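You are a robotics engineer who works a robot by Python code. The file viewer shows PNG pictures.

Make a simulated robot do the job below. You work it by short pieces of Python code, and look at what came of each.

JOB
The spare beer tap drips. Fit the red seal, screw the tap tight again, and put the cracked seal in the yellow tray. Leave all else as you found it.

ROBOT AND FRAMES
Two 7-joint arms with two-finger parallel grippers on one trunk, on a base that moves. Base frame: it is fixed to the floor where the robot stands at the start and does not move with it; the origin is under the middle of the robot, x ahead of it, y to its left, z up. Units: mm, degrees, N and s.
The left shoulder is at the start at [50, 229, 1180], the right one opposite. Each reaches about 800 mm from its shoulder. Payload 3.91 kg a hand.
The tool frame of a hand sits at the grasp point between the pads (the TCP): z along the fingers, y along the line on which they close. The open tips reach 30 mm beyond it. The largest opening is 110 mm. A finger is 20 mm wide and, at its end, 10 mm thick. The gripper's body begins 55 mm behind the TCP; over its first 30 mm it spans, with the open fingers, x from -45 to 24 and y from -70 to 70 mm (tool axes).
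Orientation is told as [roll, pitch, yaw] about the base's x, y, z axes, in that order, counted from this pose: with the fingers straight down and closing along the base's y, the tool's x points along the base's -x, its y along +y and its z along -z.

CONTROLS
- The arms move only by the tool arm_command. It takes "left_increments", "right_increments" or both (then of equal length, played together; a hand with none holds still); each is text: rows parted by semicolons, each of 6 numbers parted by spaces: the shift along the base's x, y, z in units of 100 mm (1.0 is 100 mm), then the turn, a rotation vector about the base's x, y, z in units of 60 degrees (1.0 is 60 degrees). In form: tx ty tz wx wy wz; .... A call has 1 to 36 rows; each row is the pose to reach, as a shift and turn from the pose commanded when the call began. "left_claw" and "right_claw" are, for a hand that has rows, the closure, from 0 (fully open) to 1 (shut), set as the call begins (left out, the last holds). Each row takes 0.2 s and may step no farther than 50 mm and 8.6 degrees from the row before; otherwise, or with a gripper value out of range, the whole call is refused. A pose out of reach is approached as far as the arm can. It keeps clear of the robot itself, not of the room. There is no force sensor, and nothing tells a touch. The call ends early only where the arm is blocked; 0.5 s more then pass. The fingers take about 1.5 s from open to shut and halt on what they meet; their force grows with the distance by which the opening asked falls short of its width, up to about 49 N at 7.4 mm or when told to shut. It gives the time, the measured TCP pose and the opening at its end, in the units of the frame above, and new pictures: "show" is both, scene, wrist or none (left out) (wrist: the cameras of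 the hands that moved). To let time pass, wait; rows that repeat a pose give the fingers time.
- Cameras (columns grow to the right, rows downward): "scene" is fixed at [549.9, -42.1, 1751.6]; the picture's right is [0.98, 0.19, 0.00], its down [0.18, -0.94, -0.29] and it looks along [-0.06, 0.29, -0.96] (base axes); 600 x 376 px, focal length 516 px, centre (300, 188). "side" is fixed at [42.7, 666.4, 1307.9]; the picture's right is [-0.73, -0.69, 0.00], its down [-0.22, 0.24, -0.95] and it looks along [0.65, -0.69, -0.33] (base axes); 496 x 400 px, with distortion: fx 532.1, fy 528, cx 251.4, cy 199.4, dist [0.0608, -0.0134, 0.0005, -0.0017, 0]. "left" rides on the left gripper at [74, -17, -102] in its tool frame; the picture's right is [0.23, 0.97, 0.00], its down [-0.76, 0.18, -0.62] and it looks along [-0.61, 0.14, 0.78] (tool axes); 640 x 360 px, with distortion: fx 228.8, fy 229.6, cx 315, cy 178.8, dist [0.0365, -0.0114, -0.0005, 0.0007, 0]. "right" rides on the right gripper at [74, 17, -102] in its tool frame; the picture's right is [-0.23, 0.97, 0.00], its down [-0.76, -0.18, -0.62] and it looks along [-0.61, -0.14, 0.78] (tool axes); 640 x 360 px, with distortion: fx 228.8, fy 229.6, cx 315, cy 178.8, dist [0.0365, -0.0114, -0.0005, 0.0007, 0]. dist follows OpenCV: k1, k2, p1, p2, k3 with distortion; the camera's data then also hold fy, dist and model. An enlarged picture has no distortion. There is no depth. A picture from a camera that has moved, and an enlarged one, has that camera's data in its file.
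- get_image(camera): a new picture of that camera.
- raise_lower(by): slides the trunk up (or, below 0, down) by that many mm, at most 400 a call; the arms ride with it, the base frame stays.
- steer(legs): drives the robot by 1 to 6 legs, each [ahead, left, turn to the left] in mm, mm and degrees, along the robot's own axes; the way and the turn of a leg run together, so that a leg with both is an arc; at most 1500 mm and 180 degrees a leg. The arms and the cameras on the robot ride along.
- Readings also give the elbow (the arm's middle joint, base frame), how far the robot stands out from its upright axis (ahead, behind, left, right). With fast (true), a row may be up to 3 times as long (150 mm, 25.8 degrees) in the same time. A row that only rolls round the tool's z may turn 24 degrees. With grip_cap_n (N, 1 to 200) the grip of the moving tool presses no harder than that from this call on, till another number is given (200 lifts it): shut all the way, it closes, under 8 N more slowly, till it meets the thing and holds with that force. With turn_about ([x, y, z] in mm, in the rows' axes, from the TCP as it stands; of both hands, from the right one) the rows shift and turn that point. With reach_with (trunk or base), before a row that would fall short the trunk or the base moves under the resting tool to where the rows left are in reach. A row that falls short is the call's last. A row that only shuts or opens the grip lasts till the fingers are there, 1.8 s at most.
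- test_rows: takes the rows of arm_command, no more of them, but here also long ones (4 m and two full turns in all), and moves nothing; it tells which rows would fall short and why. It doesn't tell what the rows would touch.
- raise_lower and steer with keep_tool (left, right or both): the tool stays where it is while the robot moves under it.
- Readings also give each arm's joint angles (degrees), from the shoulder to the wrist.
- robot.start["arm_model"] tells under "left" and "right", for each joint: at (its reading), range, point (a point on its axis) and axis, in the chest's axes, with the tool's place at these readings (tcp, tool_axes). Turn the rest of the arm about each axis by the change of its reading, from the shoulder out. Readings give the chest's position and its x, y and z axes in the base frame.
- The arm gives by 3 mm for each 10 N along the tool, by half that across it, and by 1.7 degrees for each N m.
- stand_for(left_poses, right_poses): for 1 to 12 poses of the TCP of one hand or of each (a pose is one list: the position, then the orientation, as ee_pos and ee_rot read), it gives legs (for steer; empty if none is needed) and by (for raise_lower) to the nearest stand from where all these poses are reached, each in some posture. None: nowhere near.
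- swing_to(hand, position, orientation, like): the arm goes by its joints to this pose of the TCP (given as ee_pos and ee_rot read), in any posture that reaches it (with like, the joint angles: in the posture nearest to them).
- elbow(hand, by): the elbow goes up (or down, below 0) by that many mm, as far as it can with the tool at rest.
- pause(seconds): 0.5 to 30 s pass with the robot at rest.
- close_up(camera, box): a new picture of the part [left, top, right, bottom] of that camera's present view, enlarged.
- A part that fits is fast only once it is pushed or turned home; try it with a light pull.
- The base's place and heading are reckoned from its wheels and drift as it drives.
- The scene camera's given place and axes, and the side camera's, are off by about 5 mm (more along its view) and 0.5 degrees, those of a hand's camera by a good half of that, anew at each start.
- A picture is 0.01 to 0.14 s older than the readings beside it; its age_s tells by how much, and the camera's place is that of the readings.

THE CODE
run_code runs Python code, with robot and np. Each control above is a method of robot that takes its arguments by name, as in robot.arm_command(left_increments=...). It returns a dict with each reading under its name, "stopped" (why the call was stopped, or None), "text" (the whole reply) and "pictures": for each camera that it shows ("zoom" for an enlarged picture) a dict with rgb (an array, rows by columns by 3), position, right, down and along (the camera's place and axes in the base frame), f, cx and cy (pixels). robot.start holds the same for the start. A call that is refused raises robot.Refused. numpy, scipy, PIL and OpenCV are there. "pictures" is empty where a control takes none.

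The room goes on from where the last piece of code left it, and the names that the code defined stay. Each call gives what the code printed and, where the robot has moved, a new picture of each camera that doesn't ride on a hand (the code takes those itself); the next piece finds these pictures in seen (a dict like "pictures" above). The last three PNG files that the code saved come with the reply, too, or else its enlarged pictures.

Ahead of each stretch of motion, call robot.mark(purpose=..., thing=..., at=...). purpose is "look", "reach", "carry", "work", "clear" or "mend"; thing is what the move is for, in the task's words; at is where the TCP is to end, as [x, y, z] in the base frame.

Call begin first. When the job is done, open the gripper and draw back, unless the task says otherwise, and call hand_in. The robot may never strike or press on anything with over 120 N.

Request:
begin()

```text
The code runs in /workdir/runs/start0.
t: 0.0
left_ee_pos: [400.5, 265.0, 1210.2]
left_ee_rot: [0.1, -0.1, 0.0]
left_finger_gap: 110.1
left_joint angles: [-25.0, 134.1, 44.8, 101.9, 130.6, -91.4, 39.0]
left_elbow: [156.6, 443.8, 1379.6]
right_ee_pos: [352.4, -12.3, 1200.1]
right_ee_rot: [0.1, 0.0, 0.0]
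right_finger_gap: 110.0
right_joint angles: [109.3, 15.8, -72.2, 99.1, -66.8, 108.5, -89.8]
right_elbow: [334.3, -293.5, 1285.1]
trunk travel left (down, up): [-400.0, 103.0]
robot x, y, heading: [-0.7, 0.7, -0.0]
stands out: [449.0, 295.0, 516.0, 354.0]
chest position: [-0.1, 0.5, 1179.8]
chest axes: [[1.0, 0.0, 0.0], [0.0, 1.0, 0.0], [0.0, 0.0, 1.0]]
at 0 s; pictures: scene, side
```

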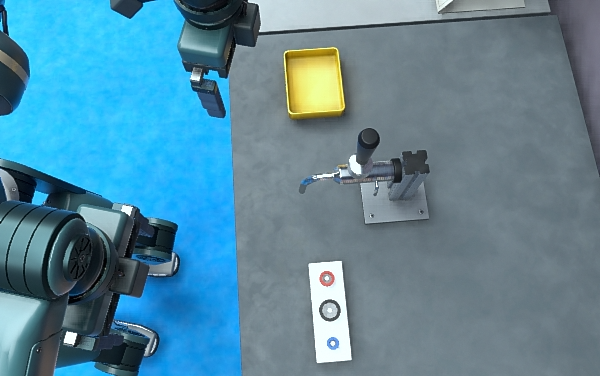

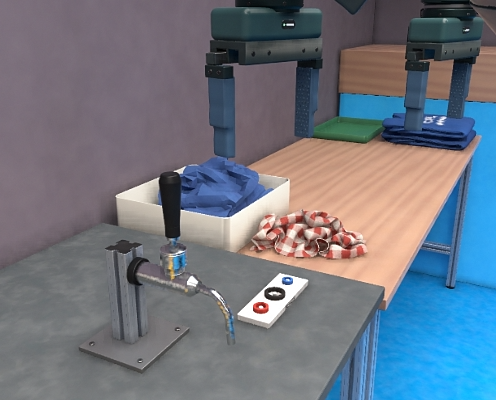

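```python
from PIL import Image
import json
print({k:(v if k not in ('pictures',) else list(v.keys())) for k,v in robot.start.items() if k!='text'})
def save(p,name): Image.fromarray(np.asarray(p['rgb']).astype(np.uint8)).save(name)
z1=robot.close_up(camera='scene',box=[285,110,445,230])['pictures']['zoom']; save(z1,'a.png')
z2=robot.close_up(camera='side',box=[100,160,260,360])['pictures']['zoom']; save(z2,'b.png')
z3=robot.close_up(camera='scene',box=[280,255,380,370])['pictures']['zoom']; save(z3,'c.png')
for z in (z1,z2,z3): print({k:(v if k!='rgb' else v.shape) for k,v in z.items()})
```

```text
{'stopped': None, 't': 0.0, 'left_ee_pos': [400.5, 265.0, 1210.2], 'left_ee_rot': [0.1, -0.1, 0.0], 'left_finger_gap': 110.1, 'left_joint angles': [-25.0, 134.1, 44.8, 101.9, 130.6, -91.4, 39.0], 'left_elbow': [156.6, 443.8, 1379.6], 'right_ee_pos': [352.4, -12.3, 1200.1], 'right_ee_rot': [0.1, 0.0, 0.0], 'right_finger_gap': 110.0, 'right_joint angles': [109.3, 15.8, -72.2, 99.1, -66.8, 108.5, -89.8], 'right_elbow': [334.3, -293.5, 1285.1], 'trunk travel left (down, up)': [-400.0, 103.0], 'robot x, y, heading': [-0.7, 0.7, -0.0], 'stands out': [449.0, 295.0, 516.0, 354.0], 'chest position': [-0.1, 0.5, 1179.8], 'chest axes': [[1.0, 0.0, 0.0], [0.0, 1.0, 0.0], [0.0, 0.0, 1.0]], 'pictures': ['scene', 'right', 'left', 'side'], 'arm_model': {'left': {'at': [-24.99, 134.12, 44.84, 101.94, 130.58, -91.45, 38.96], 'range': [[-66.0, 170.0], [-23.0, 147.0], [-147.0, 147.0], [2.0, 144.0], [-164.0, 164.0], [-115.0, 115.0], [-172.0, 172.0]], 'point': [[50.0, 164.6, 0.0], [50.0, 229.0, 0.0], [77.4, 295.8, 58.7], [158.3, 441.7, 198.8], [242.2, 393.4, 214.2], [400.8, 265.1, 219.4], [400.8, 265.1, 164.4]], 'axis': [[0.0, -1.0, 0.0], [0.9064, 0.0, -0.4225], [-0.2941, -0.7179, -0.631], [0.424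, 0.4936, -0.7593], [-0.7772, 0.6288, -0.0253], [-0.629, -0.7774, 0.0002], [0.0001, 0.0001, 1.0]], 'slides': [False, False, False, False, False, False, False], 'tcp': [400.8, 265.1, 29.4], 'tool_axes': [[-1.0, 0.0003, 0.0001], [0.0003, 1.0, -0.0001], [-0.0001, -0.0001, -1.0]]}, 'right': {'at': [109.32, 15.78, -72.21, 99.11, -66.79, 108.53, -89.81], 'range': [[-66.0, 170.0], [-23.0, 147.0], [-147.0, 147.0], [2.0, 144.0], [-164.0, 164.0], [-115.0, 115.0], [-172.0, 172.0]], 'point': [[50.0, -164.6, 0.0], [50.0, -229.0, 0.0], [134.5, -254.3, 29.6], [334.4, -295.0, 106.2], [352.5, -206.4, 144.3], [352.1, -13.1, 209.3], [352.1, -13.0, 154.3]], 'axis': [[0.0, -1.0, 0.0], [0.3309, 0.0, -0.9437], [0.9081, -0.2719, 0.3184], [-0.3934, -0.294, 0.8711], [-0.0024, 0.9478, 0.3188], [-1.0, -0.0025, 0.0], [0.0, 0.001, -1.0]], 'slides': [False, False, False, False, False, False, False], 'tcp': [352.1, -12.9, 19.3], 'tool_axes': [[-1.0, 0.0008, 0.0], [0.0008, 1.0, 0.001], [0.0, 0.001, -1.0]]}}}
{'position': array([ 549.9,  -42.1, 1751.6]), 'right': array([0.9812, 0.193 , 0.    ]), 'down': array([ 0.1845, -0.9379, -0.2939]), 'along': array([-0.0567,  0.2883, -0.9558]), 'f': 1618.4, 'cx': 96.3, 'cy': 244.4, 'age_s': 0.064, 'rgb': (376, 600, 3)}
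{'position': array([  42.7,  666.4, 1307.9]), 'right': array([-0.7269, -0.6867,  0.    ]), 'down': array([-0.2234,  0.2364, -0.9456]), 'along': array([ 0.6494, -0.6874, -0.3253]), 'f': 1045.7, 'cx': 387.2, 'cy': 78.0, 'age_s': 0.075, 'rgb': (394, 496, 3)}
{'position': array([ 549.9,  -42.1, 1751.6]), 'right': array([0.9812, 0.193 , 0.    ]), 'down': array([ 0.1845, -0.9379, -0.2939]), 'along': array([-0.0567,  0.2883, -0.9558]), 'f': 1688.8, 'cx': 201.9, 'cy': -219.1, 'age_s': 0.064, 'rgb': (376, 600, 3)}
at 0 s; pictures: a.png, b.png, c.png
```

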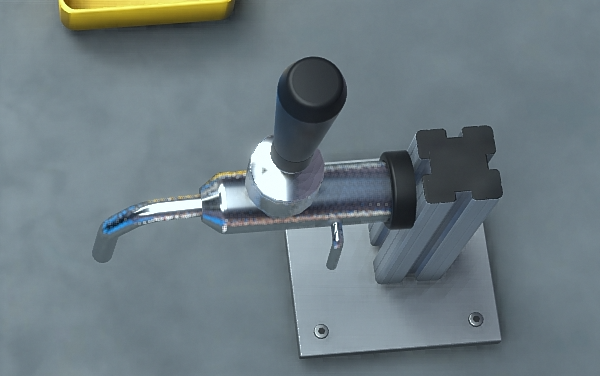

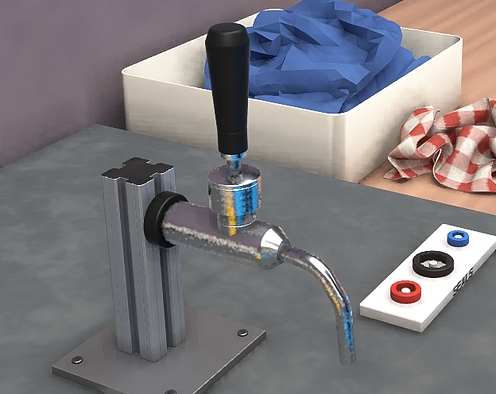

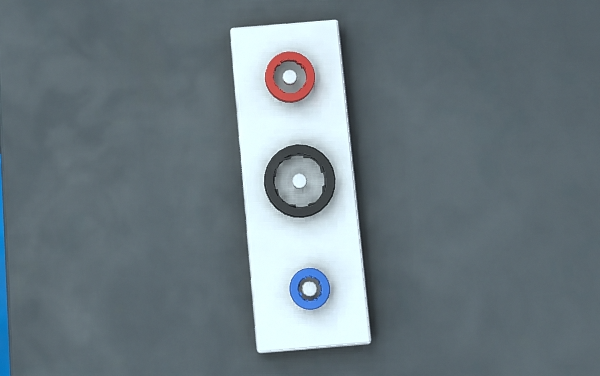

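```python
z1=robot.close_up(camera='side',box=[140,215,215,300])['pictures']['zoom']; save(z1,'a.png')
z2=robot.close_up(camera='scene',box=[325,120,410,205])['pictures']['zoom']; save(z2,'b.png')
l=robot.get_image(camera='left')['pictures']['left']; r=robot.get_image(camera='right')['pictures']['right']
Image.fromarray(np.vstack([l['rgb'],r['rgb']]).astype(np.uint8)).save('c.png')
for z in (z1,z2,l,r): print({k:(v if k!='rgb' else v.shape) for k,v in z.items()})
print({k:(v if k!='rgb' else v.shape) for k,v in robot.start['pictures']['side'].items()})
print({k:(v if k!='rgb' else v.shape) for k,v in robot.start['pictures']['scene'].items()})
```

```text
{'position': array([  42.7,  666.4, 1307.9]), 'right': array([-0.7269, -0.6867,  0.    ]), 'down': array([-0.2234,  0.2364, -0.9456]), 'along': array([ 0.6494, -0.6874, -0.3253]), 'f': 2455.4, 'cx': 587.6, 'cy': -72.4, 'age_s': 0.075, 'rgb': (394, 496, 3)}
{'position': array([ 549.9,  -42.1, 1751.6]), 'right': array([0.9812, 0.193 , 0.    ]), 'down': array([ 0.1845, -0.9379, -0.2939]), 'along': array([-0.0567,  0.2883, -0.9558]), 'f': 2284.9, 'cx': 1.4, 'cy': 300.8, 'age_s': 0.064, 'rgb': (376, 600, 3)}
{'position': array([ 328.3,  247.5, 1311.5]), 'right': array([-2.248e-01,  9.744e-01,  1.000e-04]), 'down': array([0.7623, 0.1759, 0.6228]), 'along': array([ 0.6069,  0.14  , -0.7823]), 'f': 228.8, 'cx': 315.0, 'cy': 178.8, 'fy': 229.6, 'dist': array([ 0.0365, -0.0114, -0.0005,  0.0007,  0.    ]), 'model': 'radial', 'age_s': 0.028, 'rgb': (360, 640, 3)}
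{'position': array([ 278.7,    5.1, 1301.1]), 'right': array([2.281e-01, 9.737e-01, 4.000e-04]), 'down': array([ 0.7613, -0.1785,  0.6232]), 'along': array([ 0.6069, -0.1419, -0.782 ]), 'f': 228.8, 'cx': 315.0, 'cy': 178.8, 'fy': 229.6, 'dist': array([ 0.0365, -0.0114, -0.0005,  0.0007,  0.    ]), 'model': 'radial', 'age_s': 0.018, 'rgb': (360, 640, 3)}
{'position': array([  42.7,  666.4, 1307.9]), 'right': array([-0.7269, -0.6867,  0.    ]), 'down': array([-0.2234,  0.2364, -0.9456]), 'along': array([ 0.6494, -0.6874, -0.3253]), 'f': 532.1, 'cx': 251.4, 'cy': 199.4, 'fy': 528.0, 'dist': array([ 0.0608, -0.0134,  0.0005, -0.0017,  0.    ]), 'model': 'radial', 'age_s': 0.075, 'rgb': (400, 496, 3)}
{'position': array([ 549.9,  -42.1, 1751.6]), 'right': array([0.9812, 0.193 , 0.    ]), 'down': array([ 0.1845, -0.9379, -0.2939]), 'along': array([-0.0567,  0.2883, -0.9558]), 'f': 516.5, 'cx': 300.0, 'cy': 188.0, 'age_s': 0.064, 'rgb': (376, 600, 3)}
at 0 s; pictures: a.png, b.png, c.png
```

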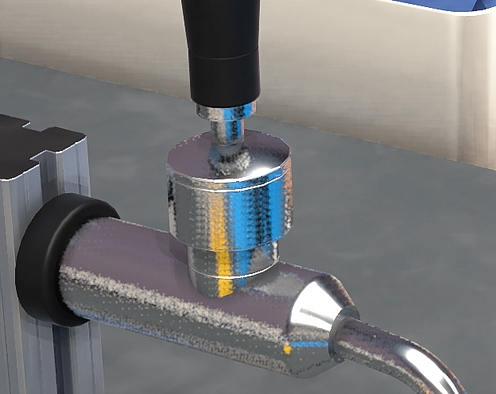

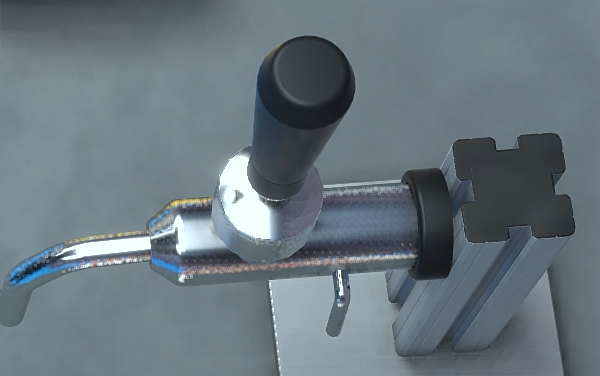

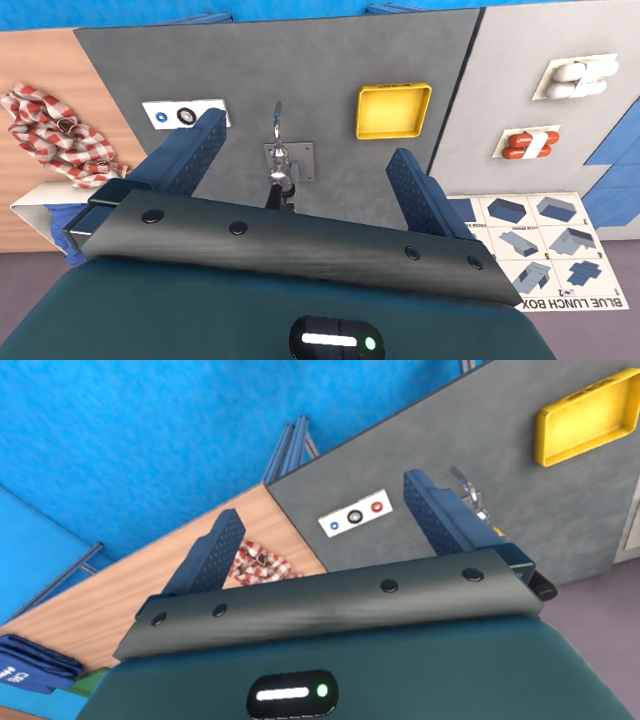

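```python
import cv2
np.set_printoptions(precision=1,suppress=True)
def K_(p): return np.array([[p['f'],0,p['cx']],[0,p.get('fy',p['f']),p['cy']],[0,0,1.]])
def Rm(p):
    M=np.array([p['right'],p['down'],p['along']],float); u,s,vt=np.linalg.svd(M); return u@vt
def ray(p,uv):
    d=p.get('dist',None)
    if d is not None:
        n=cv2.undistortPoints(np.array([[uv]],float),K_(p),np.array(d,float))[0,0]
    else: n=np.array([(uv[0]-p['cx'])/p['f'],(uv[1]-p['cy'])/p.get('fy',p['f'])])
    v=Rm(p).T@np.array([n[0],n[1],1.]); return np.array(p['position'],float),v/np.linalg.norm(v)
def proj(p,X):
    X=np.atleast_2d(np.array(X,float)); c=(X-np.array(p['position']))@Rm(p).T
    d=np.array(p.get('dist',np.zeros(5)),float)
    return cv2.projectPoints(c,np.zeros(3),np.zeros(3),K_(p),d)[0][:,0].squeeze()
def tri(*obs):
    A=np.zeros((3,3));b=np.zeros(3);rs=[ray(p,uv) for p,uv in obs]
    for o,v in rs:
        M=np.eye(3)-np.outer(v,v);A+=M;b+=M@o
    X=np.linalg.solve(A,b)
    return X,np.array([np.linalg.norm(np.cross(X-o,v)) for o,v in rs])
def onz(p,uv,z):
    o,v=ray(p,uv);return o+v*(z-o[2])/v[2]
def zoom(cam,box,name=None):
    z=robot.close_up(camera=cam,box=box)['pictures']['zoom']
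    if name: save(z,name)
    return z
sA=zoom('scene',[285,110,445,230]); dA=zoom('side',[100,160,260,360]); sC=zoom('scene',[280,255,380,370])
sB=z2; dB=z1
print('handle top',tri((sB,(310,71)),(dA,(227,28))))
print('red',tri((sC,(290,76)),(dA,(405,289))))
print('black',tri((sC,(299,180)),(dA,(433,261))))
print('blue',tri((sC,(310,288)),(dA,(458,235))))
print('post top',tri((sB,(513,187)),(dA,(137,169))))
print('spout tip',tri((sA,(102,258)),(dA,(348,361))))
print('card corners',tri((sC,(231,29)),(dA,(420,323))),tri((sC,(338,20)),(dA,(360,305))))
print('bolt',tri((sA,(321,331)),(dA,(243,333))),tri((sA,(476,319)),(dA,(77,360))))
zl=zoom('left',[245,90,335,220],'a.png')
zs=zoom('side',[230,265,315,335],'b.png')
zr=zoom('right',[310,115,400,185],'c.png')
```

```text
handle top (array([ 590.7,  243.1, 1108.1]), array([1.5, 1.5]))
red (array([574.7,  79.7, 843.4]), array([0.9, 0.9]))
black (array([588.7,  27.2, 844.1]), array([0.7, 0.7]))
blue (array([603.5, -25.3, 845.2]), array([0.3, 0.3]))
post top (array([676.6, 267.8, 985. ]), array([2.2, 2.2]))
spout tip (array([503.6, 217.1, 871.8]), array([1.6, 1.6]))
card corners (array([539.1,  99.9, 834.3]), array([1.1, 1.1])) (array([594.7, 115.3, 835.1]), array([0.3, 0.3]))
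bolt (array([635.2, 209.1, 833.3]), array([1.1, 1.1])) (array([750.1, 270.6, 778. ]), array([25.7, 25.7]))
at 0 s; pictures: a.png, b.png, c.png
```

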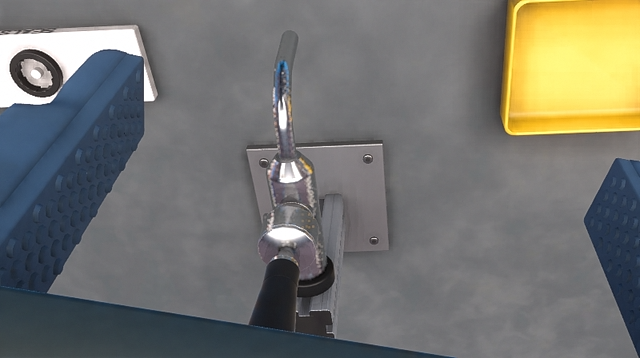

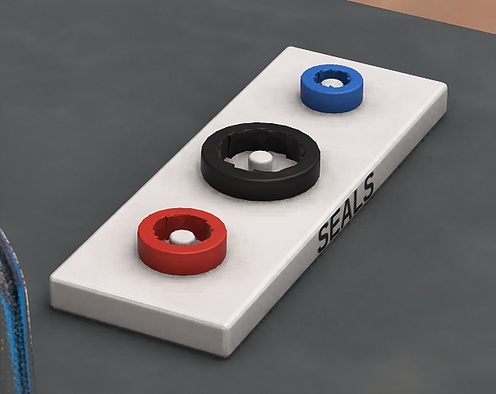

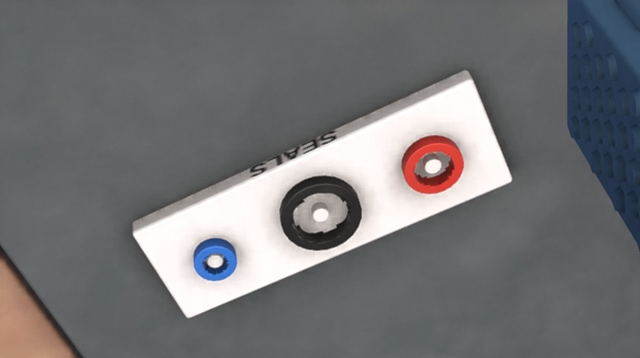

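```python
sc=robot.start['pictures']['scene']; sd=robot.start['pictures']['side']
print('card bottom corner', tri((zs,(226,358)),(sC,(231,29))), 'top',tri((zs,(226,329)),(sC,(231,29))))
for uv in [(226,329),(226,358)]:
    o,v=ray(zs,uv); P=np.array([539.1,99.9]); t=((P-o[:2])@v[:2])/(v[:2]@v[:2]); print(o+t*v)
print('edge',[onz(sc,uv,825) for uv in [(230,40),(236,200),(242,375)]])
print('tray',[onz(sc,uv,850) for uv in [(284,51),(338,47),(345,110),(289,116)]])
print('base',[onz(sc,uv,zz) for uv,zz in [((180,265),50),((159,340),50),((178,222),150),((147,265),300)]])
print('collar top',tri((sB,(271,193)),(dB,(229,156))))
print('handle base',tri((sB,(275,178)),(dB,(225,92))))
zt=zoom('scene',[0,150,200,376],'a.png')
zt2=zoom('scene',[270,35,360,130],'b.png')
zt3=zoom('side',[130,160,220,260],'c.png')
print(robot.stand_for(left_poses=[[590,243,1010,0,0,14],[575,80,865,0,0,14],[500,385,880,0,0,14]],right_poses=[[590,243,1075,0,0,14],[590,243,1130,0,0,14]])['text'])
print(robot.stand_for(right_poses=[[590,243,1010,0,0,14],[575,80,865,0,0,14],[500,385,880,0,0,14]],left_poses=[[590,243,1075,0,0,14],[590,243,1130,0,0,14]])['text'])
```

```text
card bottom corner (array([538.3, 100.7, 825.7]), array([0.2, 0.2])) top (array([538.8,  99.6, 834.6]), array([0.7, 0.7]))
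[539.3 100.1 834.7]
[539.2 100.  825.1]
edge [array([292.1, 522.3, 825. ]), array([382.4, 191.4, 825. ]), array([ 462.6, -105.7,  825. ])]
tray [array([410.2, 503.4, 850. ]), array([514., 533., 850.]), array([550.8, 399.9, 850. ]), array([448.1, 366.8, 850. ])]
base [array([112.1, 134.4,  50. ]), array([ 108.7, -108. ,   50. ]), array([ 96.1, 255.2, 150. ]), array([ 85.4,  90.5, 300. ])]
collar top (array([591.1, 243. , 998.6]), array([1.3, 1.3]))
handle base (array([ 591.2,  241.9, 1018.9]), array([2.4, 2.4]))
legs: [[225.0, 75.0, 0.0], [0.0, 0.0, 15.0]]
by: 100.0
legs: [[150.0, 150.0, 0.0], [0.0, 0.0, 15.0]]
by: 0.0
at 0 s; pictures: scene, side, a.png, b.png, c.png
```

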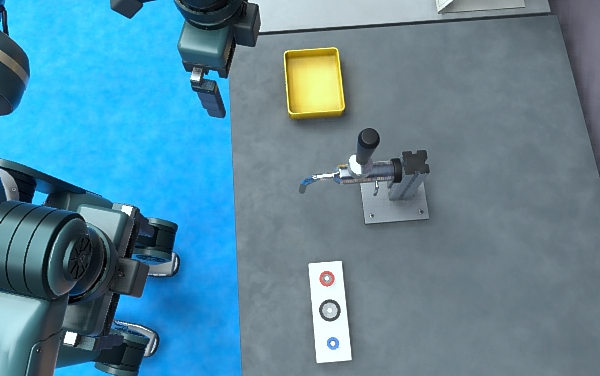

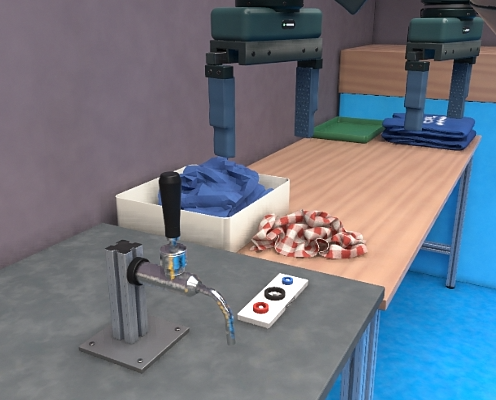

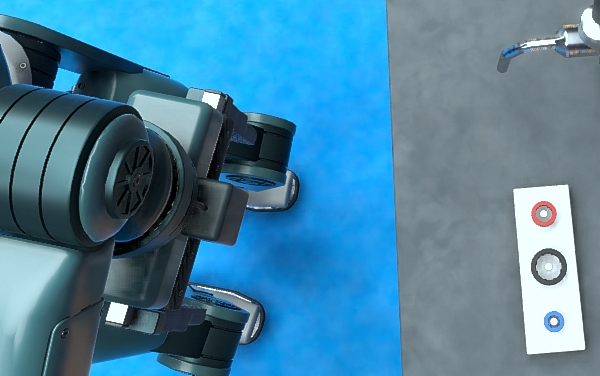

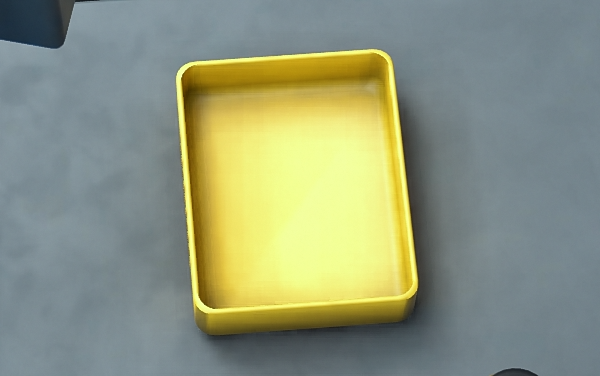

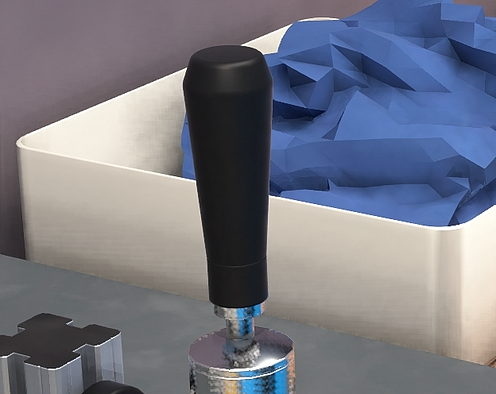

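```python
from scipy.spatial.transform import Rotation as Rot
R0=np.diag([-1.,1,-1])
def Rtool(rpy): return Rot.from_euler('xyz',rpy,degrees=True).as_matrix()@R0
def pose(st,h): return np.array(st[h+'_ee_pos'],float),Rtool(st[h+'_ee_rot'])
st=robot.start
def tips(st,h):
    p,R=pose(st,h); g=st[h+'_finger_gap']/2
    return np.array([p+R@np.array([x,s*y,30]) for s in (-1,1) for x in (-10,10) for y in (g,g+10)])
def draw(p,pts,col=(255,0,0),img=None,r=2):
    im=np.ascontiguousarray(p['rgb'].astype(np.uint8)).copy() if img is None else img
    for uv in np.atleast_2d(proj(p,pts)):
        if np.all(np.abs(uv)<5000): cv2.circle(im,(int(round(uv[0]*16)),int(round(uv[1]*16))),r*16,col,-1,cv2.LINE_AA,4)
    return im
f0={}
f0['L1']=zoom('left',[170,90,277,150]); f0['L2']=zoom('left',[355,130,462,190])
f0['R1']=zoom('right',[180,135,287,195]); f0['R2']=zoom('right',[370,95,477,155])
a=np.vstack([np.hstack([draw(f0['L1'],tips(st,'left')),draw(f0['L2'],tips(st,'left'))]),np.hstack([draw(f0['R1'],tips(st,'right')),draw(f0['R2'],tips(st,'right'))])])
Image.fromarray(a).save('a.png')
f0['S1']=zoom('side',[190,100,273,167]); f0['S2']=zoom('side',[265,85,348,152]); f0['S3']=zoom('side',[395,85,478,152]); f0['C1']=zoom('scene',[160,65,260,128])
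b=np.hstack([draw(f0['S1'],tips(st,'left')),draw(f0['S2'],tips(st,'left')),draw(f0['S3'],tips(st,'right'))])
Image.fromarray(b).save('b.png')
Image.fromarray(draw(f0['C1'],tips(st,'left'))).save('c.png')
for k,h in [('L1','left'),('L2','left'),('R1','right'),('R2','right'),('S1','left'),('S2','left'),('S3','right'),('C1','left')]: print(k,proj(f0[k],tips(st,h)).round(0).tolist())
```

```text
L1 [[351.0, 288.0], [254.0, 270.0], [351.0, 112.0], [245.0, 90.0], [1305.0, 475.0], [1383.0, 491.0], [1381.0, 332.0], [1465.0, 350.0]]
L2 [[-749.0, 51.0], [-846.0, 32.0], [-749.0, -125.0], [-855.0, -148.0], [206.0, 239.0], [284.0, 254.0], [282.0, 95.0], [366.0, 113.0]]
R1 [[374.0, 219.0], [296.0, 234.0], [298.0, 78.0], [215.0, 95.0], [1323.0, 33.0], [1419.0, 14.0], [1323.0, -141.0], [1428.0, -164.0]]
R2 [[-755.0, 456.0], [-833.0, 471.0], [-831.0, 314.0], [-914.0, 332.0], [195.0, 270.0], [292.0, 251.0], [195.0, 95.0], [301.0, 72.0]]
S1 [[606.0, 222.0], [638.0, 214.0], [689.0, 238.0], [721.0, 230.0], [186.0, 324.0], [142.0, 335.0], [271.0, 345.0], [227.0, 357.0]]
S2 [[167.0, 310.0], [200.0, 302.0], [250.0, 326.0], [283.0, 318.0], [-252.0, 412.0], [-297.0, 423.0], [-167.0, 433.0], [-212.0, 445.0]]
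S3 [[289.0, 200.0], [307.0, 195.0], [370.0, 211.0], [387.0, 205.0], [68.0, 266.0], [45.0, 273.0], [153.0, 279.0], [131.0, 286.0]]
C1 [[404.0, 271.0], [392.0, 315.0], [308.0, 254.0], [296.0, 298.0], [524.0, -191.0], [535.0, -231.0], [433.0, -206.0], [444.0, -246.0]]
at 0 s; pictures: a.png, b.png, c.png
```

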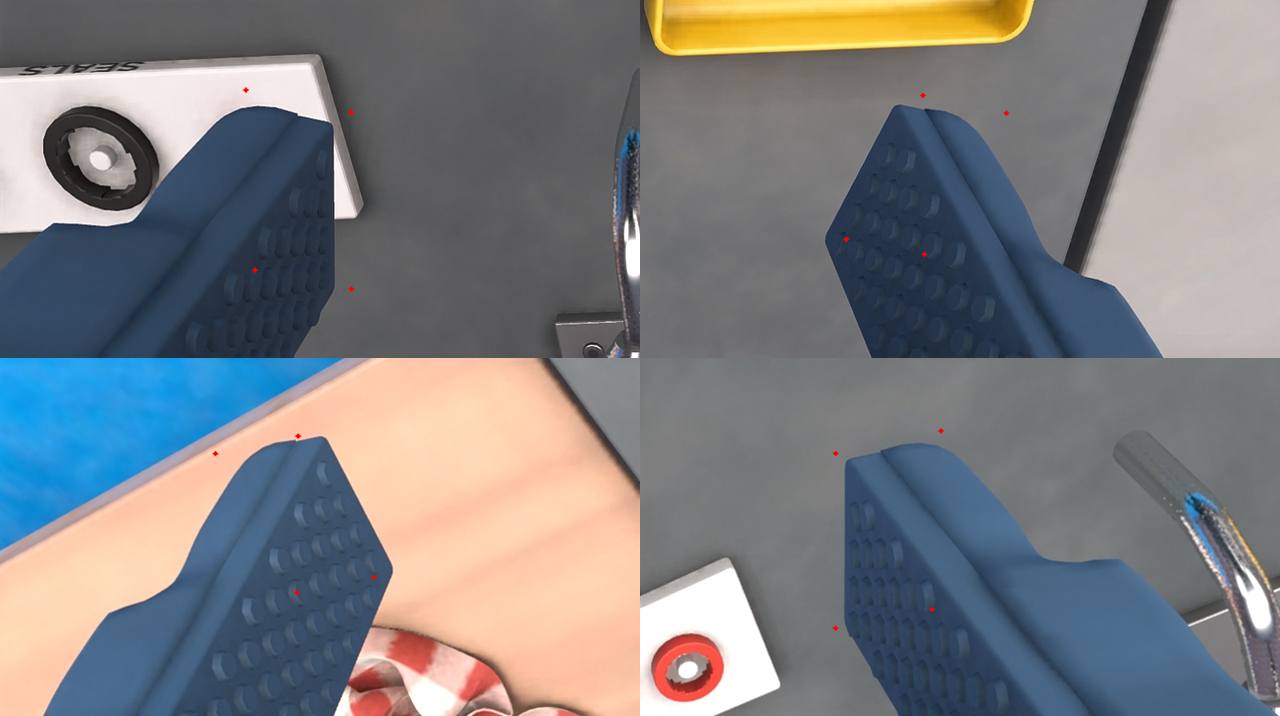

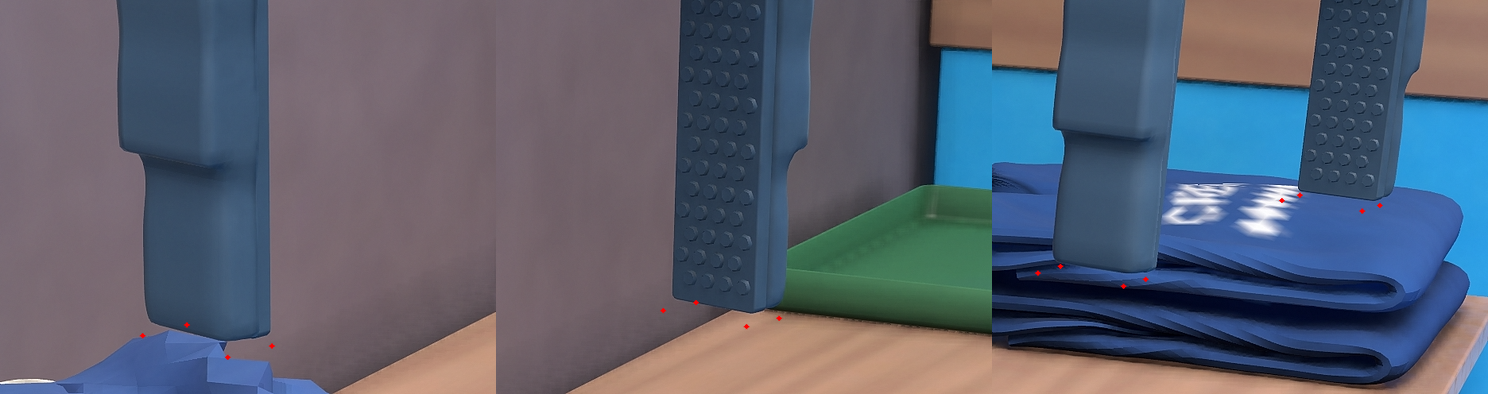

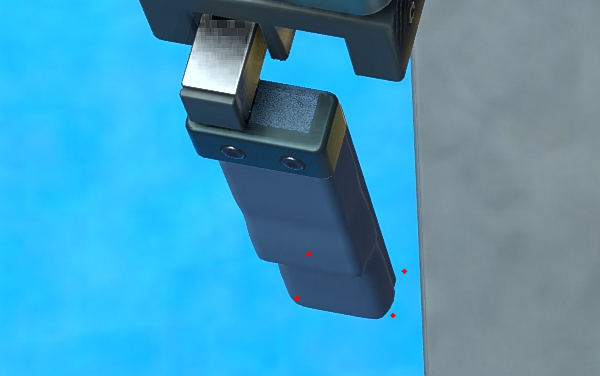

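```python
SZ={'scene':(600,376),'side':(496,400),'left':(640,360),'right':(640,360)}
def zoom_at(cam,full,X,k=6.0):
    W,H=SZ[cam]; uv=proj(full,X); w,h=W/k,H/k
    l=int(round(np.clip(uv[0]-w/2,0,W-w-1))); t=int(round(np.clip(uv[1]-h/2,0,H-h-1)))
    z=zoom(cam,[l,t,l+int(np.ceil(w)),t+int(np.ceil(h))]); z['cam']=cam; return z
def tile(z,X,label,half=30,up=4):
    uv=proj(z,X); c=np.round(uv).astype(int); im=np.pad(z['rgb'].astype(np.uint8),((200,200),(200,200),(0,0)))
    t=im[c[1]+200-half:c[1]+200+half,c[0]+200-half:c[0]+200+half]
    t=cv2.resize(t,None,fx=up,fy=up,interpolation=cv2.INTER_CUBIC)
    t=np.ascontiguousarray(t)
    cv2.putText(t,label,(3,12),cv2.FONT_HERSHEY_SIMPLEX,0.45,(0,255,0),1,cv2.LINE_AA)
    return t,(c-half)
ang=np.radians(15.1); U=np.array([np.cos(ang),np.sin(ang),0]); V=np.array([-np.sin(ang),np.cos(ang),0]); Z=np.array([0,0,1.])
b0=np.array([635.2,209.1,833.3])
print(onz(sA,(476,319),833.3), tri((zl,(264,162)),(sA,(321,331))), tri((zl,(368,158)),(dA,(173,392))), tri((zl,(374,240)),(dA,(77,360))))
P0={'pinR':np.array([574.7,79.7,843.4]),'pinK':np.array([588.7,27.2,843.4]),'pinB':np.array([603.5,-25.3,843.4]),
    'b1':b0,'b2':onz(sA,(476,319),833.3),'b3':onz(zl,(368,158),833.3),'b4':onz(zl,(374,240),833.3)}
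full0={'scene':sc,'side':sd,'left':l,'right':r}
vis={'scene':['pinR','pinK','pinB','b1','b2'],'side':['pinR','pinK','pinB','b1','b3','b4'],'left':['pinK','pinB','b1','b3','b4'],'right':['pinR','pinK','pinB']}
T0=[];tiles=[]
for cam in vis:
    for n in vis[cam]:
        z=zoom_at(cam,full0[cam],P0[n]); t,o=tile(z,P0[n],cam+' '+n,half=40,up=3); T0.append((cam,n,z,o)); tiles.append(t)
def sheet(tiles,nc,name):
    tiles=list(tiles)
    while len(tiles)%nc: tiles.append(np.zeros_like(tiles[0]))
    Image.fromarray(np.vstack([np.hstack(tiles[i:i+nc]) for i in range(0,len(tiles),nc)])).save(name)
sheet(tiles,5,'a.png')
tapS=zoom_at('side',sd,[591,243,985]); tapC=zoom_at('scene',sc,[591,243,1030]); hanS=zoom_at('side',sd,[591,243,1075]); tapL=zoom_at('left',l,[591,243,1000])
```

```text
[722.3 233.  833.3] (array([633.7, 207.1, 835.3]), array([0.8, 0.8])) (array([612.2, 294.6, 832. ]), array([1.3, 1.3])) (array([703.3, 319.8, 829.1]), array([2.4, 2.4]))
at 0 s; pictures: a.png
```

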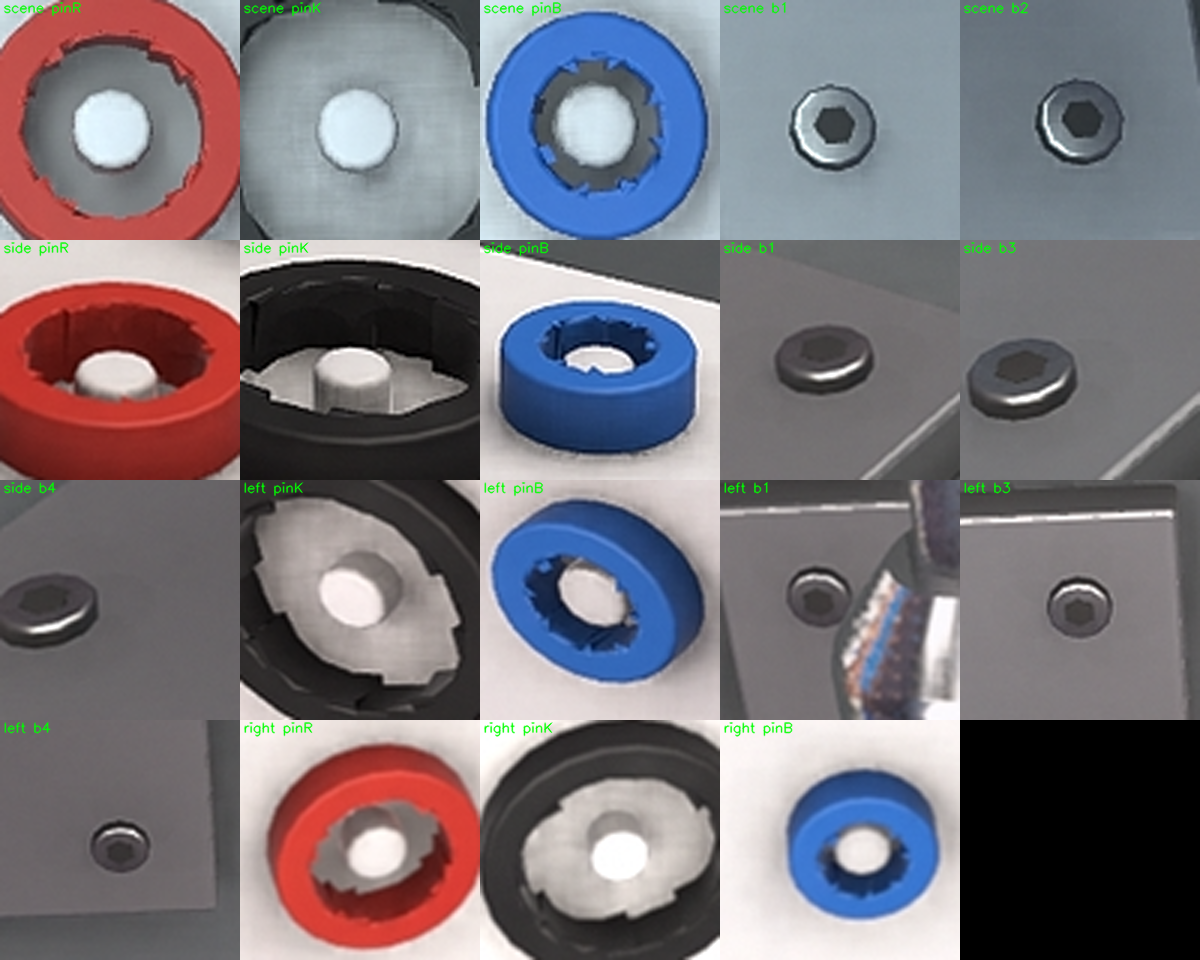

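```python
from scipy.optimize import least_squares
def orth(M): u,s,vt=np.linalg.svd(np.array(M,float)); return u@vt
MOUNT={}
for h,p in (('left',l),('right',r)):
    tp,tR=pose(st,h); MOUNT[h]=(np.array([74,-17 if h=='left' else 17,-102.]),Rm(p)@tR); print(h,tR.T@(p['position']-tp),(Rm(p)@tR).round(3).tolist())
FIX={'scene':(np.array(sc['position']),Rm(sc)),'side':(np.array(sd['position']),Rm(sd))}
STOPS={0:dict(st=st,epoch=0)}
OBS=[]  # cam, stop, K-picture, uv, point, sigma
def add_sheet(T,clicks,nc,stop,half=40,up=3,sig=1.0):
    for i,((cam,n,z,o),c) in enumerate(zip(T,clicks)):
        if c is None: continue
        w=2*half*up; uv=o+(np.array(c)-np.array([(i%nc)*w,(i//nc)*w])+0.5)/up-0.5
        OBS.append((cam,stop,z,uv,n,sig))
add_sheet(T0,[(113,128),(358,129),(596,124),(835,125),(1084,119),(116,371),(353,368),(599,365),(823,349),(1020,368),(45,600),(353,598),(593,597),(818,603),(1080,611),(120,851),(377,853),(619,856),(863,850)],5,0)
for k,cam,h,sx,sy,uv in [('L1','left','left',1,-1,(334,123)),('L1','left','left',-1,-1,(335,290)),('L2','left','left',1,1,(256,104)),('L2','left','left',-1,1,(185,241)),
   ('R1','right','right',1,-1,(326,78)),('R1','right','right',-1,-1,(393,213)),('R2','right','right',1,1,(205,102)),('R2','right','right',-1,1,(205,270)),
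   ('S1','side','left',1,1,(270,335)),('S2','side','left',-1,-1,(177,299)),('S2','side','left',1,-1,(261,313)),('S3','side','right',-1,-1,(306,190)),('S3','side','right',1,-1,(385,200)),('S3','side','right',1,1,(165,268)),('C1','scene','left',-1,-1,(396,285))]:
    OBS.append((cam,0,f0[k],np.array(uv,float),('F',h,sx,sy),2.5 if cam!='scene' else 5))
PTS={k:v.copy() for k,v in P0.items()}
CAL={}
def rv(d): return Rot.from_rotvec(np.radians(d)).as_matrix()
def handpose(C,stop,h):
    p,R=pose(STOPS[stop]['st'],h); d=C.get(('h',stop,h),np.zeros(6)); p=p+d[:3]; R=rv(d[3:])@R
    return p,R
def campose(C,cam,stop):
    # in the robot's believed frame of that stop
    d=C.get(('c',cam),np.zeros(6))
    if cam in FIX:
        p,R=FIX[cam]; p=p+R.T@d[:3]; R=rv(d[3:])@R
        Re,te=ep(C,STOPS[stop]['epoch']); return Re@p+te,R@Re.T
    mp,mR=MOUNT[cam]; mp=mp+mR.T@d[:3]; mR=rv(d[3:])@mR; tp,tR=handpose(C,stop,cam)
    return tp+tR@mp,mR@tR.T
PIV=np.array([590,243,900.])
def ep(C,e):
    if e==0: return np.eye(3),np.zeros(3)
    d=C.get(('e',e),np.zeros(6)); R=rv(d[3:]); return R,PIV-R@PIV+d[:3]
def point(C,n,stop):
    if isinstance(n,tuple):
        _,h,sx,sy=n; f=C.get('fing',np.zeros(3)); p,R=handpose(C,stop,h); g=STOPS[stop]['st'][h+'_finger_gap']/2
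        return p+R@np.array([sx*(10+f[0]),sy*(g+f[1]),30+f[2]])
    Re,te=ep(C,STOPS[stop]['epoch']); return Re@C[('p',n)]+te
def solve(verbose=True):
    global CAL
    spec=[(('c',c),np.array([3,3,5,.35,.35,.35]) if c in FIX else np.array([2,2,3,.3,.3,.3])) for c in ('scene','side','left','right')]
    spec+=[('fing',np.array([.5,.5,.7]))]
    hs=set()
    for cam,s,z,uv,n,sg in OBS:
        if cam not in FIX: hs.add((s,cam))
        if isinstance(n,tuple): hs.add((s,n[1]))
    spec+=[(('h',s,h),np.array([.45,.45,.45,.08,.08,.08])) for s,h in sorted(hs)]
    spec+=[(('e',e),np.array([10,10,.7,.1,.1,1.5])) for e in sorted({v['epoch'] for v in STOPS.values()}) if e]
    names=sorted({o[4] for o in OBS if not isinstance(o[4],tuple)})
    def unpack(x):
        C={};i=0
        for k,s in spec: C[k]=x[i:i+len(s)]; i+=len(s)
        for n in names: C[('p',n)]=PTS[n]+x[i:i+3]; i+=3
        return C
    sig=np.concatenate([s for k,s in spec]+[np.full(3,20.)]*len(names))
    def res(x):
        C=unpack(x); out=[]
        cp={}
        for cam,s,z,uv,n,sg in OBS:
            if (cam,s) not in cp: cp[cam,s]=campose(C,cam,s)
            p,R=cp[cam,s]; c=R@(point(C,n,s)-p)
            out.append((np.array([z['f']*c[0]/c[2]+z['cx'],z.get('fy',z['f'])*c[1]/c[2]+z['cy']])-0.5*PXO-uv)/sg)
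        return np.concatenate(out+[x/sig])
    s=least_squares(res,np.zeros(len(sig)),x_scale=sig); CAL=unpack(s.x)
    rr=s.fun[:2*len(OBS)].reshape(-1,2)
    if verbose:
        print('rms',np.sqrt((rr**2).mean()),'worst',[(OBS[i][0],OBS[i][1],OBS[i][4],rr[i].round(1).tolist()) for i in np.argsort(-np.abs(rr).max(1))[:4]])
        for k,v in CAL.items(): print(k,np.round(v,2).tolist())
PXO=0
solve()
def fixp(z,cam,stop):
    p,R=campose(CAL,cam,stop); q=dict(z); q.update(position=p,right=R[0],down=R[1],along=R[2]); return q
```

```text
left [  72.   -17.3 -101.5] [[0.225, 0.974, 0.001], [-0.763, 0.177, -0.621], [-0.606, 0.139, 0.784]]
right [  73.7   17.6 -101. ] [[-0.228, 0.974, 0.001], [-0.761, -0.177, -0.624], [-0.607, -0.143, 0.782]]
rms 0.2390187400766734 worst [('side', 0, ('F', 'left', 1, -1), [-0.8, 0.5]), ('scene', 0, ('F', 'left', -1, -1), [-0.2, -0.7]), ('right', 0, ('F', 'right', 1, -1), [-0.7, 0.1]), ('right', 0, ('F', 'right', -1, -1), [0.6, 0.2])]
('c', 'scene') [0.39, -1.81, -1.01, 0.03, -0.1, -0.03]
('c', 'side') [-0.05, 0.71, 6.63, 0.09, 0.06, 0.08]
('c', 'left') [0.71, 0.21, -1.17, 0.22, -0.26, 0.05]
('c', 'right') [-1.04, 0.56, -2.81, -0.22, 0.07, 0.19]
fing [-0.25, 0.54, 0.19]
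('h', 0, 'left') [-0.06, -0.05, -0.01, 0.01, -0.01, -0.01]
('h', 0, 'right') [0.02, 0.04, 0.02, 0.01, 0.02, 0.0]
('p', 'b1') [636.42, 209.92, 833.76]
('p', 'b2') [724.5, 234.52, 834.18]
('p', 'b3') [611.73, 297.79, 833.53]
('p', 'b4') [699.75, 322.38, 833.7]
('p', 'pinB') [604.86, -24.38, 841.43]
('p', 'pinK') [590.27, 28.07, 841.24]
('p', 'pinR') [575.58, 80.63, 841.49]
at 0 s; pictures: none, as the robot has not moved
```

```python
def circ(c,rad,n=48): a=np.linspace(0,2*np.pi,n,endpoint=False); return np.array(c,float)+rad*np.c_[np.cos(a),np.sin(a),0*a]
def over(z,circs,up=1,col=(0,255,0)):
    im=np.ascontiguousarray(z['rgb'].astype(np.uint8)).copy()
    if up!=1: im=cv2.resize(im,None,fx=up,fy=up,interpolation=cv2.INTER_CUBIC)
    for c,rad in circs:
        for uv in np.atleast_2d(proj(z,circ(c,rad) if rad else c)):
            q=(uv+0.5)*up-0.5
            if np.all(np.abs(q)<5000): cv2.circle(im,(int(q[0]*16),int(q[1]*16)),16,col,-1,cv2.LINE_AA,4)
    return im
def hcat(ims,name=None):
    H=max(i.shape[0] for i in ims); o=np.hstack([np.pad(i,((0,H-i.shape[0]),(0,0),(0,0))) for i in ims])
    if name: Image.fromarray(o).save(name)
    return o
sBf=fixp(sB,'scene',0); dAf=fixp(dA,'side',0); dBf=fixp(dB,'side',0); zt3f=fixp(zt3,'side',0)
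print(tri((sBf,(310,71)),(zt3f,(227,53))), tri((sBf,(271,193)),(dBf,(229,156))))
ax=np.array([591.7,243.3])
cs=[([*ax,1107],11.5),([*ax,1096],15),([*ax,1019],10.5),([*ax,998.5],19),([*ax,974],19),([*ax,962],14)]
hcat([over(fixp(tapS,'side',0),cs,1.5),over(fixp(hanS,'side',0),cs,1.5)],'a.png')
hcat([over(fixp(tapC,'scene',0),cs,1.5),over(fixp(tapL,'left',0),cs,1.5)[:,200:800]],'b.png')
rc=CAL['p','pinR'][:2]; cs2=[([*rc,844],13.5),([*rc,844],8),([*rc,835.5],13.5)]
hcat([over(fixp(T0[0][2],'scene',0),cs2,2)[176:576,400:800],over(fixp(T0[5][2],'side',0),cs2,2)[200:600,300:700],over(fixp(T0[16][2],'right',0),cs2,2)[160:560,440:840]],'c.png')
```

```text
(array([ 591.2,  244.2, 1107.3]), array([0., 0.])) (array([591.8, 244.1, 997.5]), array([0.1, 0.1]))
at 0 s; pictures: a.png, b.png, c.png
```

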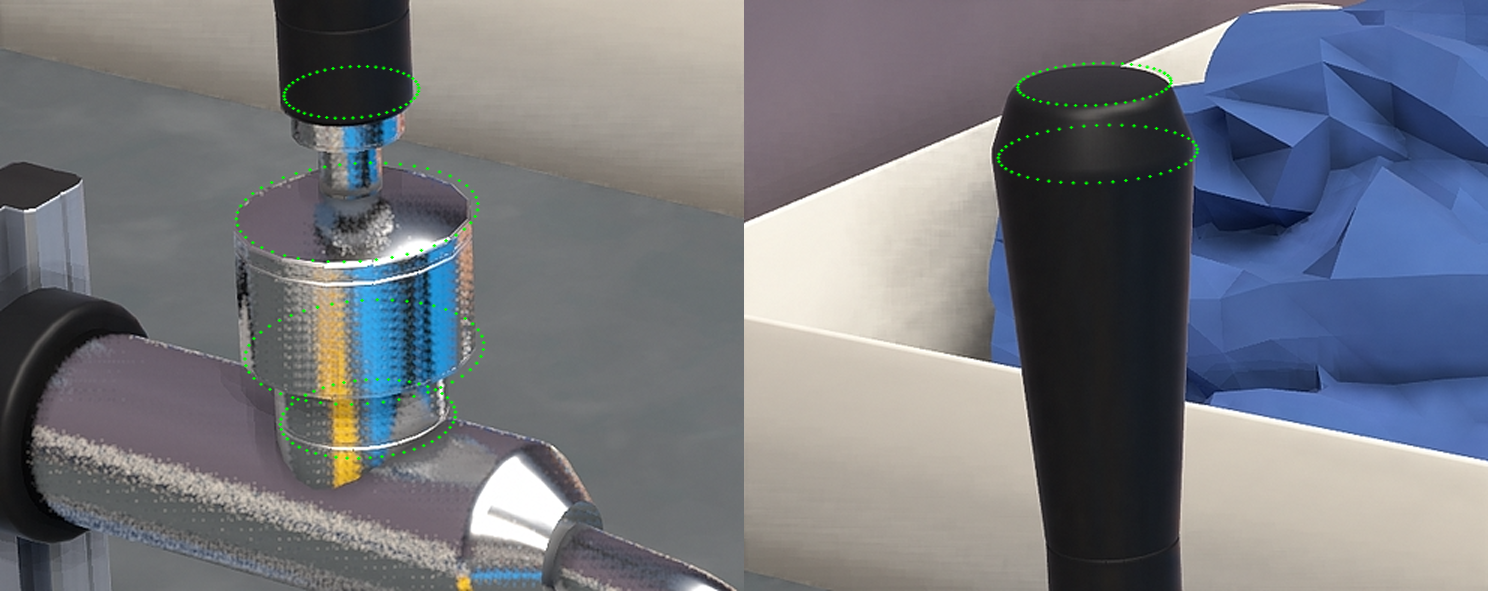

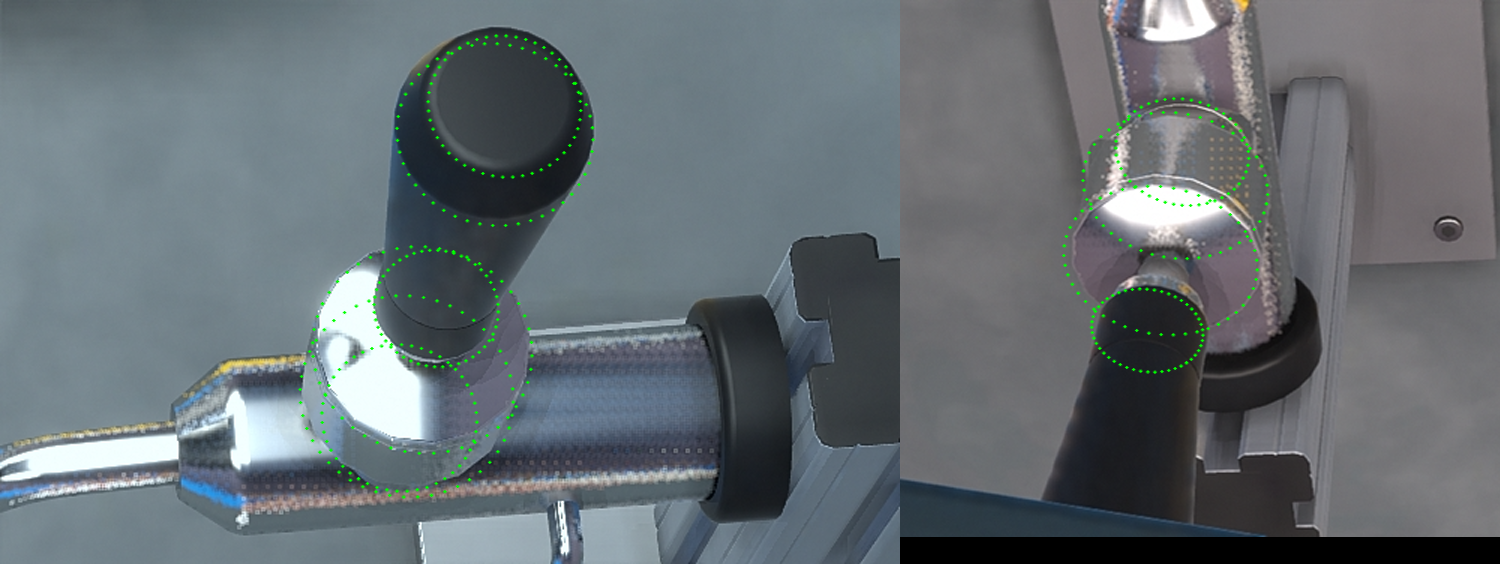

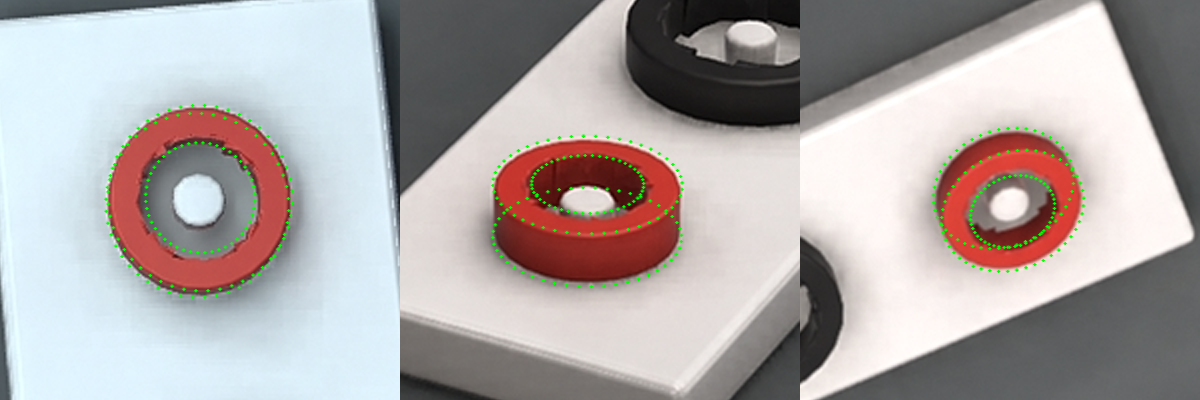

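```python
AM=robot.start['arm_model']
def fk(h,q):
    m=AM[h]; R=np.eye(3); t=np.zeros(3); pts=[]
    for i in range(7):
        a=np.array(m['axis'][i]); a/=np.linalg.norm(a); p=np.array(m['point'][i]); pts.append(R@p+t)
        Ri=Rot.from_rotvec(a*np.radians(q[i]-m['at'][i])).as_matrix(); t=R@(p-Ri@p)+t; R=R@Ri
    return R@np.array(m['tcp'])+t,R@orth(np.array(m['tool_axes']).T),np.array(pts)
def ik(h,p,R,q0,w=0.02):
    rg=np.array(AM[h]['range'])
    def f(q):
        pp,RR,_=fk(h,q); return np.r_[pp-p,3*np.degrees(Rot.from_matrix(RR@R.T).as_rotvec()),w*(q-q0)]
    s=least_squares(f,np.clip(q0,rg[:,0]+.1,rg[:,1]-.1),bounds=(rg[:,0],rg[:,1])); return s.x,np.linalg.norm(s.fun[:6])
def tochest(p,yaw,base=(142.8,85.1,15),zc=1180):
    Rb=rv([0,0,base[2]]); return Rb.T@(np.array(p,float)-[base[0],base[1],zc]),Rb.T@Rtool([0,0,yaw])
q=np.array(AM['right']['at'])
for p,yaw in [([592,244,1200],15),([592,244,1075],15),([592,244,1150],15),([580,-180,1170],15)]:
    q,e=ik('right',*tochest(p,yaw),q); print('R',p,q,round(e,1),fk('right',q)[2][3])
q=np.array(AM['left']['at'])
for p,yaw in [([592,244,1100],15),([592,244,1015],15),([481,451,865],15),([575,80,950],15),([575,80,867],15),([592,244,1015],15)]:
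    q,e=ik('left',*tochest(p,yaw),q); print('L',p,q,round(e,1),fk('left',q)[2][3])
```

```text
R [592, 244, 1200] [ 110.     0.5  -79.2   61.9  -76.7  108.6 -114.5] 0.0 [ 340.1 -212.2  109.8]
R [592, 244, 1075] [  98.2    5.1  -85.5   74.9  -83.4   97.1 -109.5] 0.0 [ 357.2 -236.6   45.7]
R [592, 244, 1150] [ 105.1    2.9  -81.4   68.6  -79.   104.  -111.8] 0.0 [ 349.1 -225.    83.9]
R [580, -180, 1170] [ 119.4   75.8  -88.6  110.7  -71.4  115.  -140.8] 0.0 [ 133.  -524.6   47.4]
L [592, 244, 1100] [-66.  147.   78.9 101.8 109.1 -74.2  66.6] 58.0 [298.8 381.4 106.6]
L [592, 244, 1015] [-66.  147.   65.9 106.4 105.7 -59.8  67.3] 65.4 [299.9 382.5 102.3]
L [481, 451, 865] [-66.  138.2  31.9 107.4  98.  -46.   53. ] 0.0 [274.3 427.9  81.3]
L [575, 80, 950] [-66.  147.   61.  121.2  96.5 -35.5  83.4] 174.2 [300.1 383.2 100.8]
L [575, 80, 867] [-66.  147.   51.3 122.7  89.8 -27.4  85.2] 206.4 [300.4 384.7  97.8]
L [592, 244, 1015] [-66.  147.   65.9 106.4 105.6 -59.8  67.3] 65.4 [299.9 382.5 102.3]
at 0 s; pictures: none, as the robot has not moved
```

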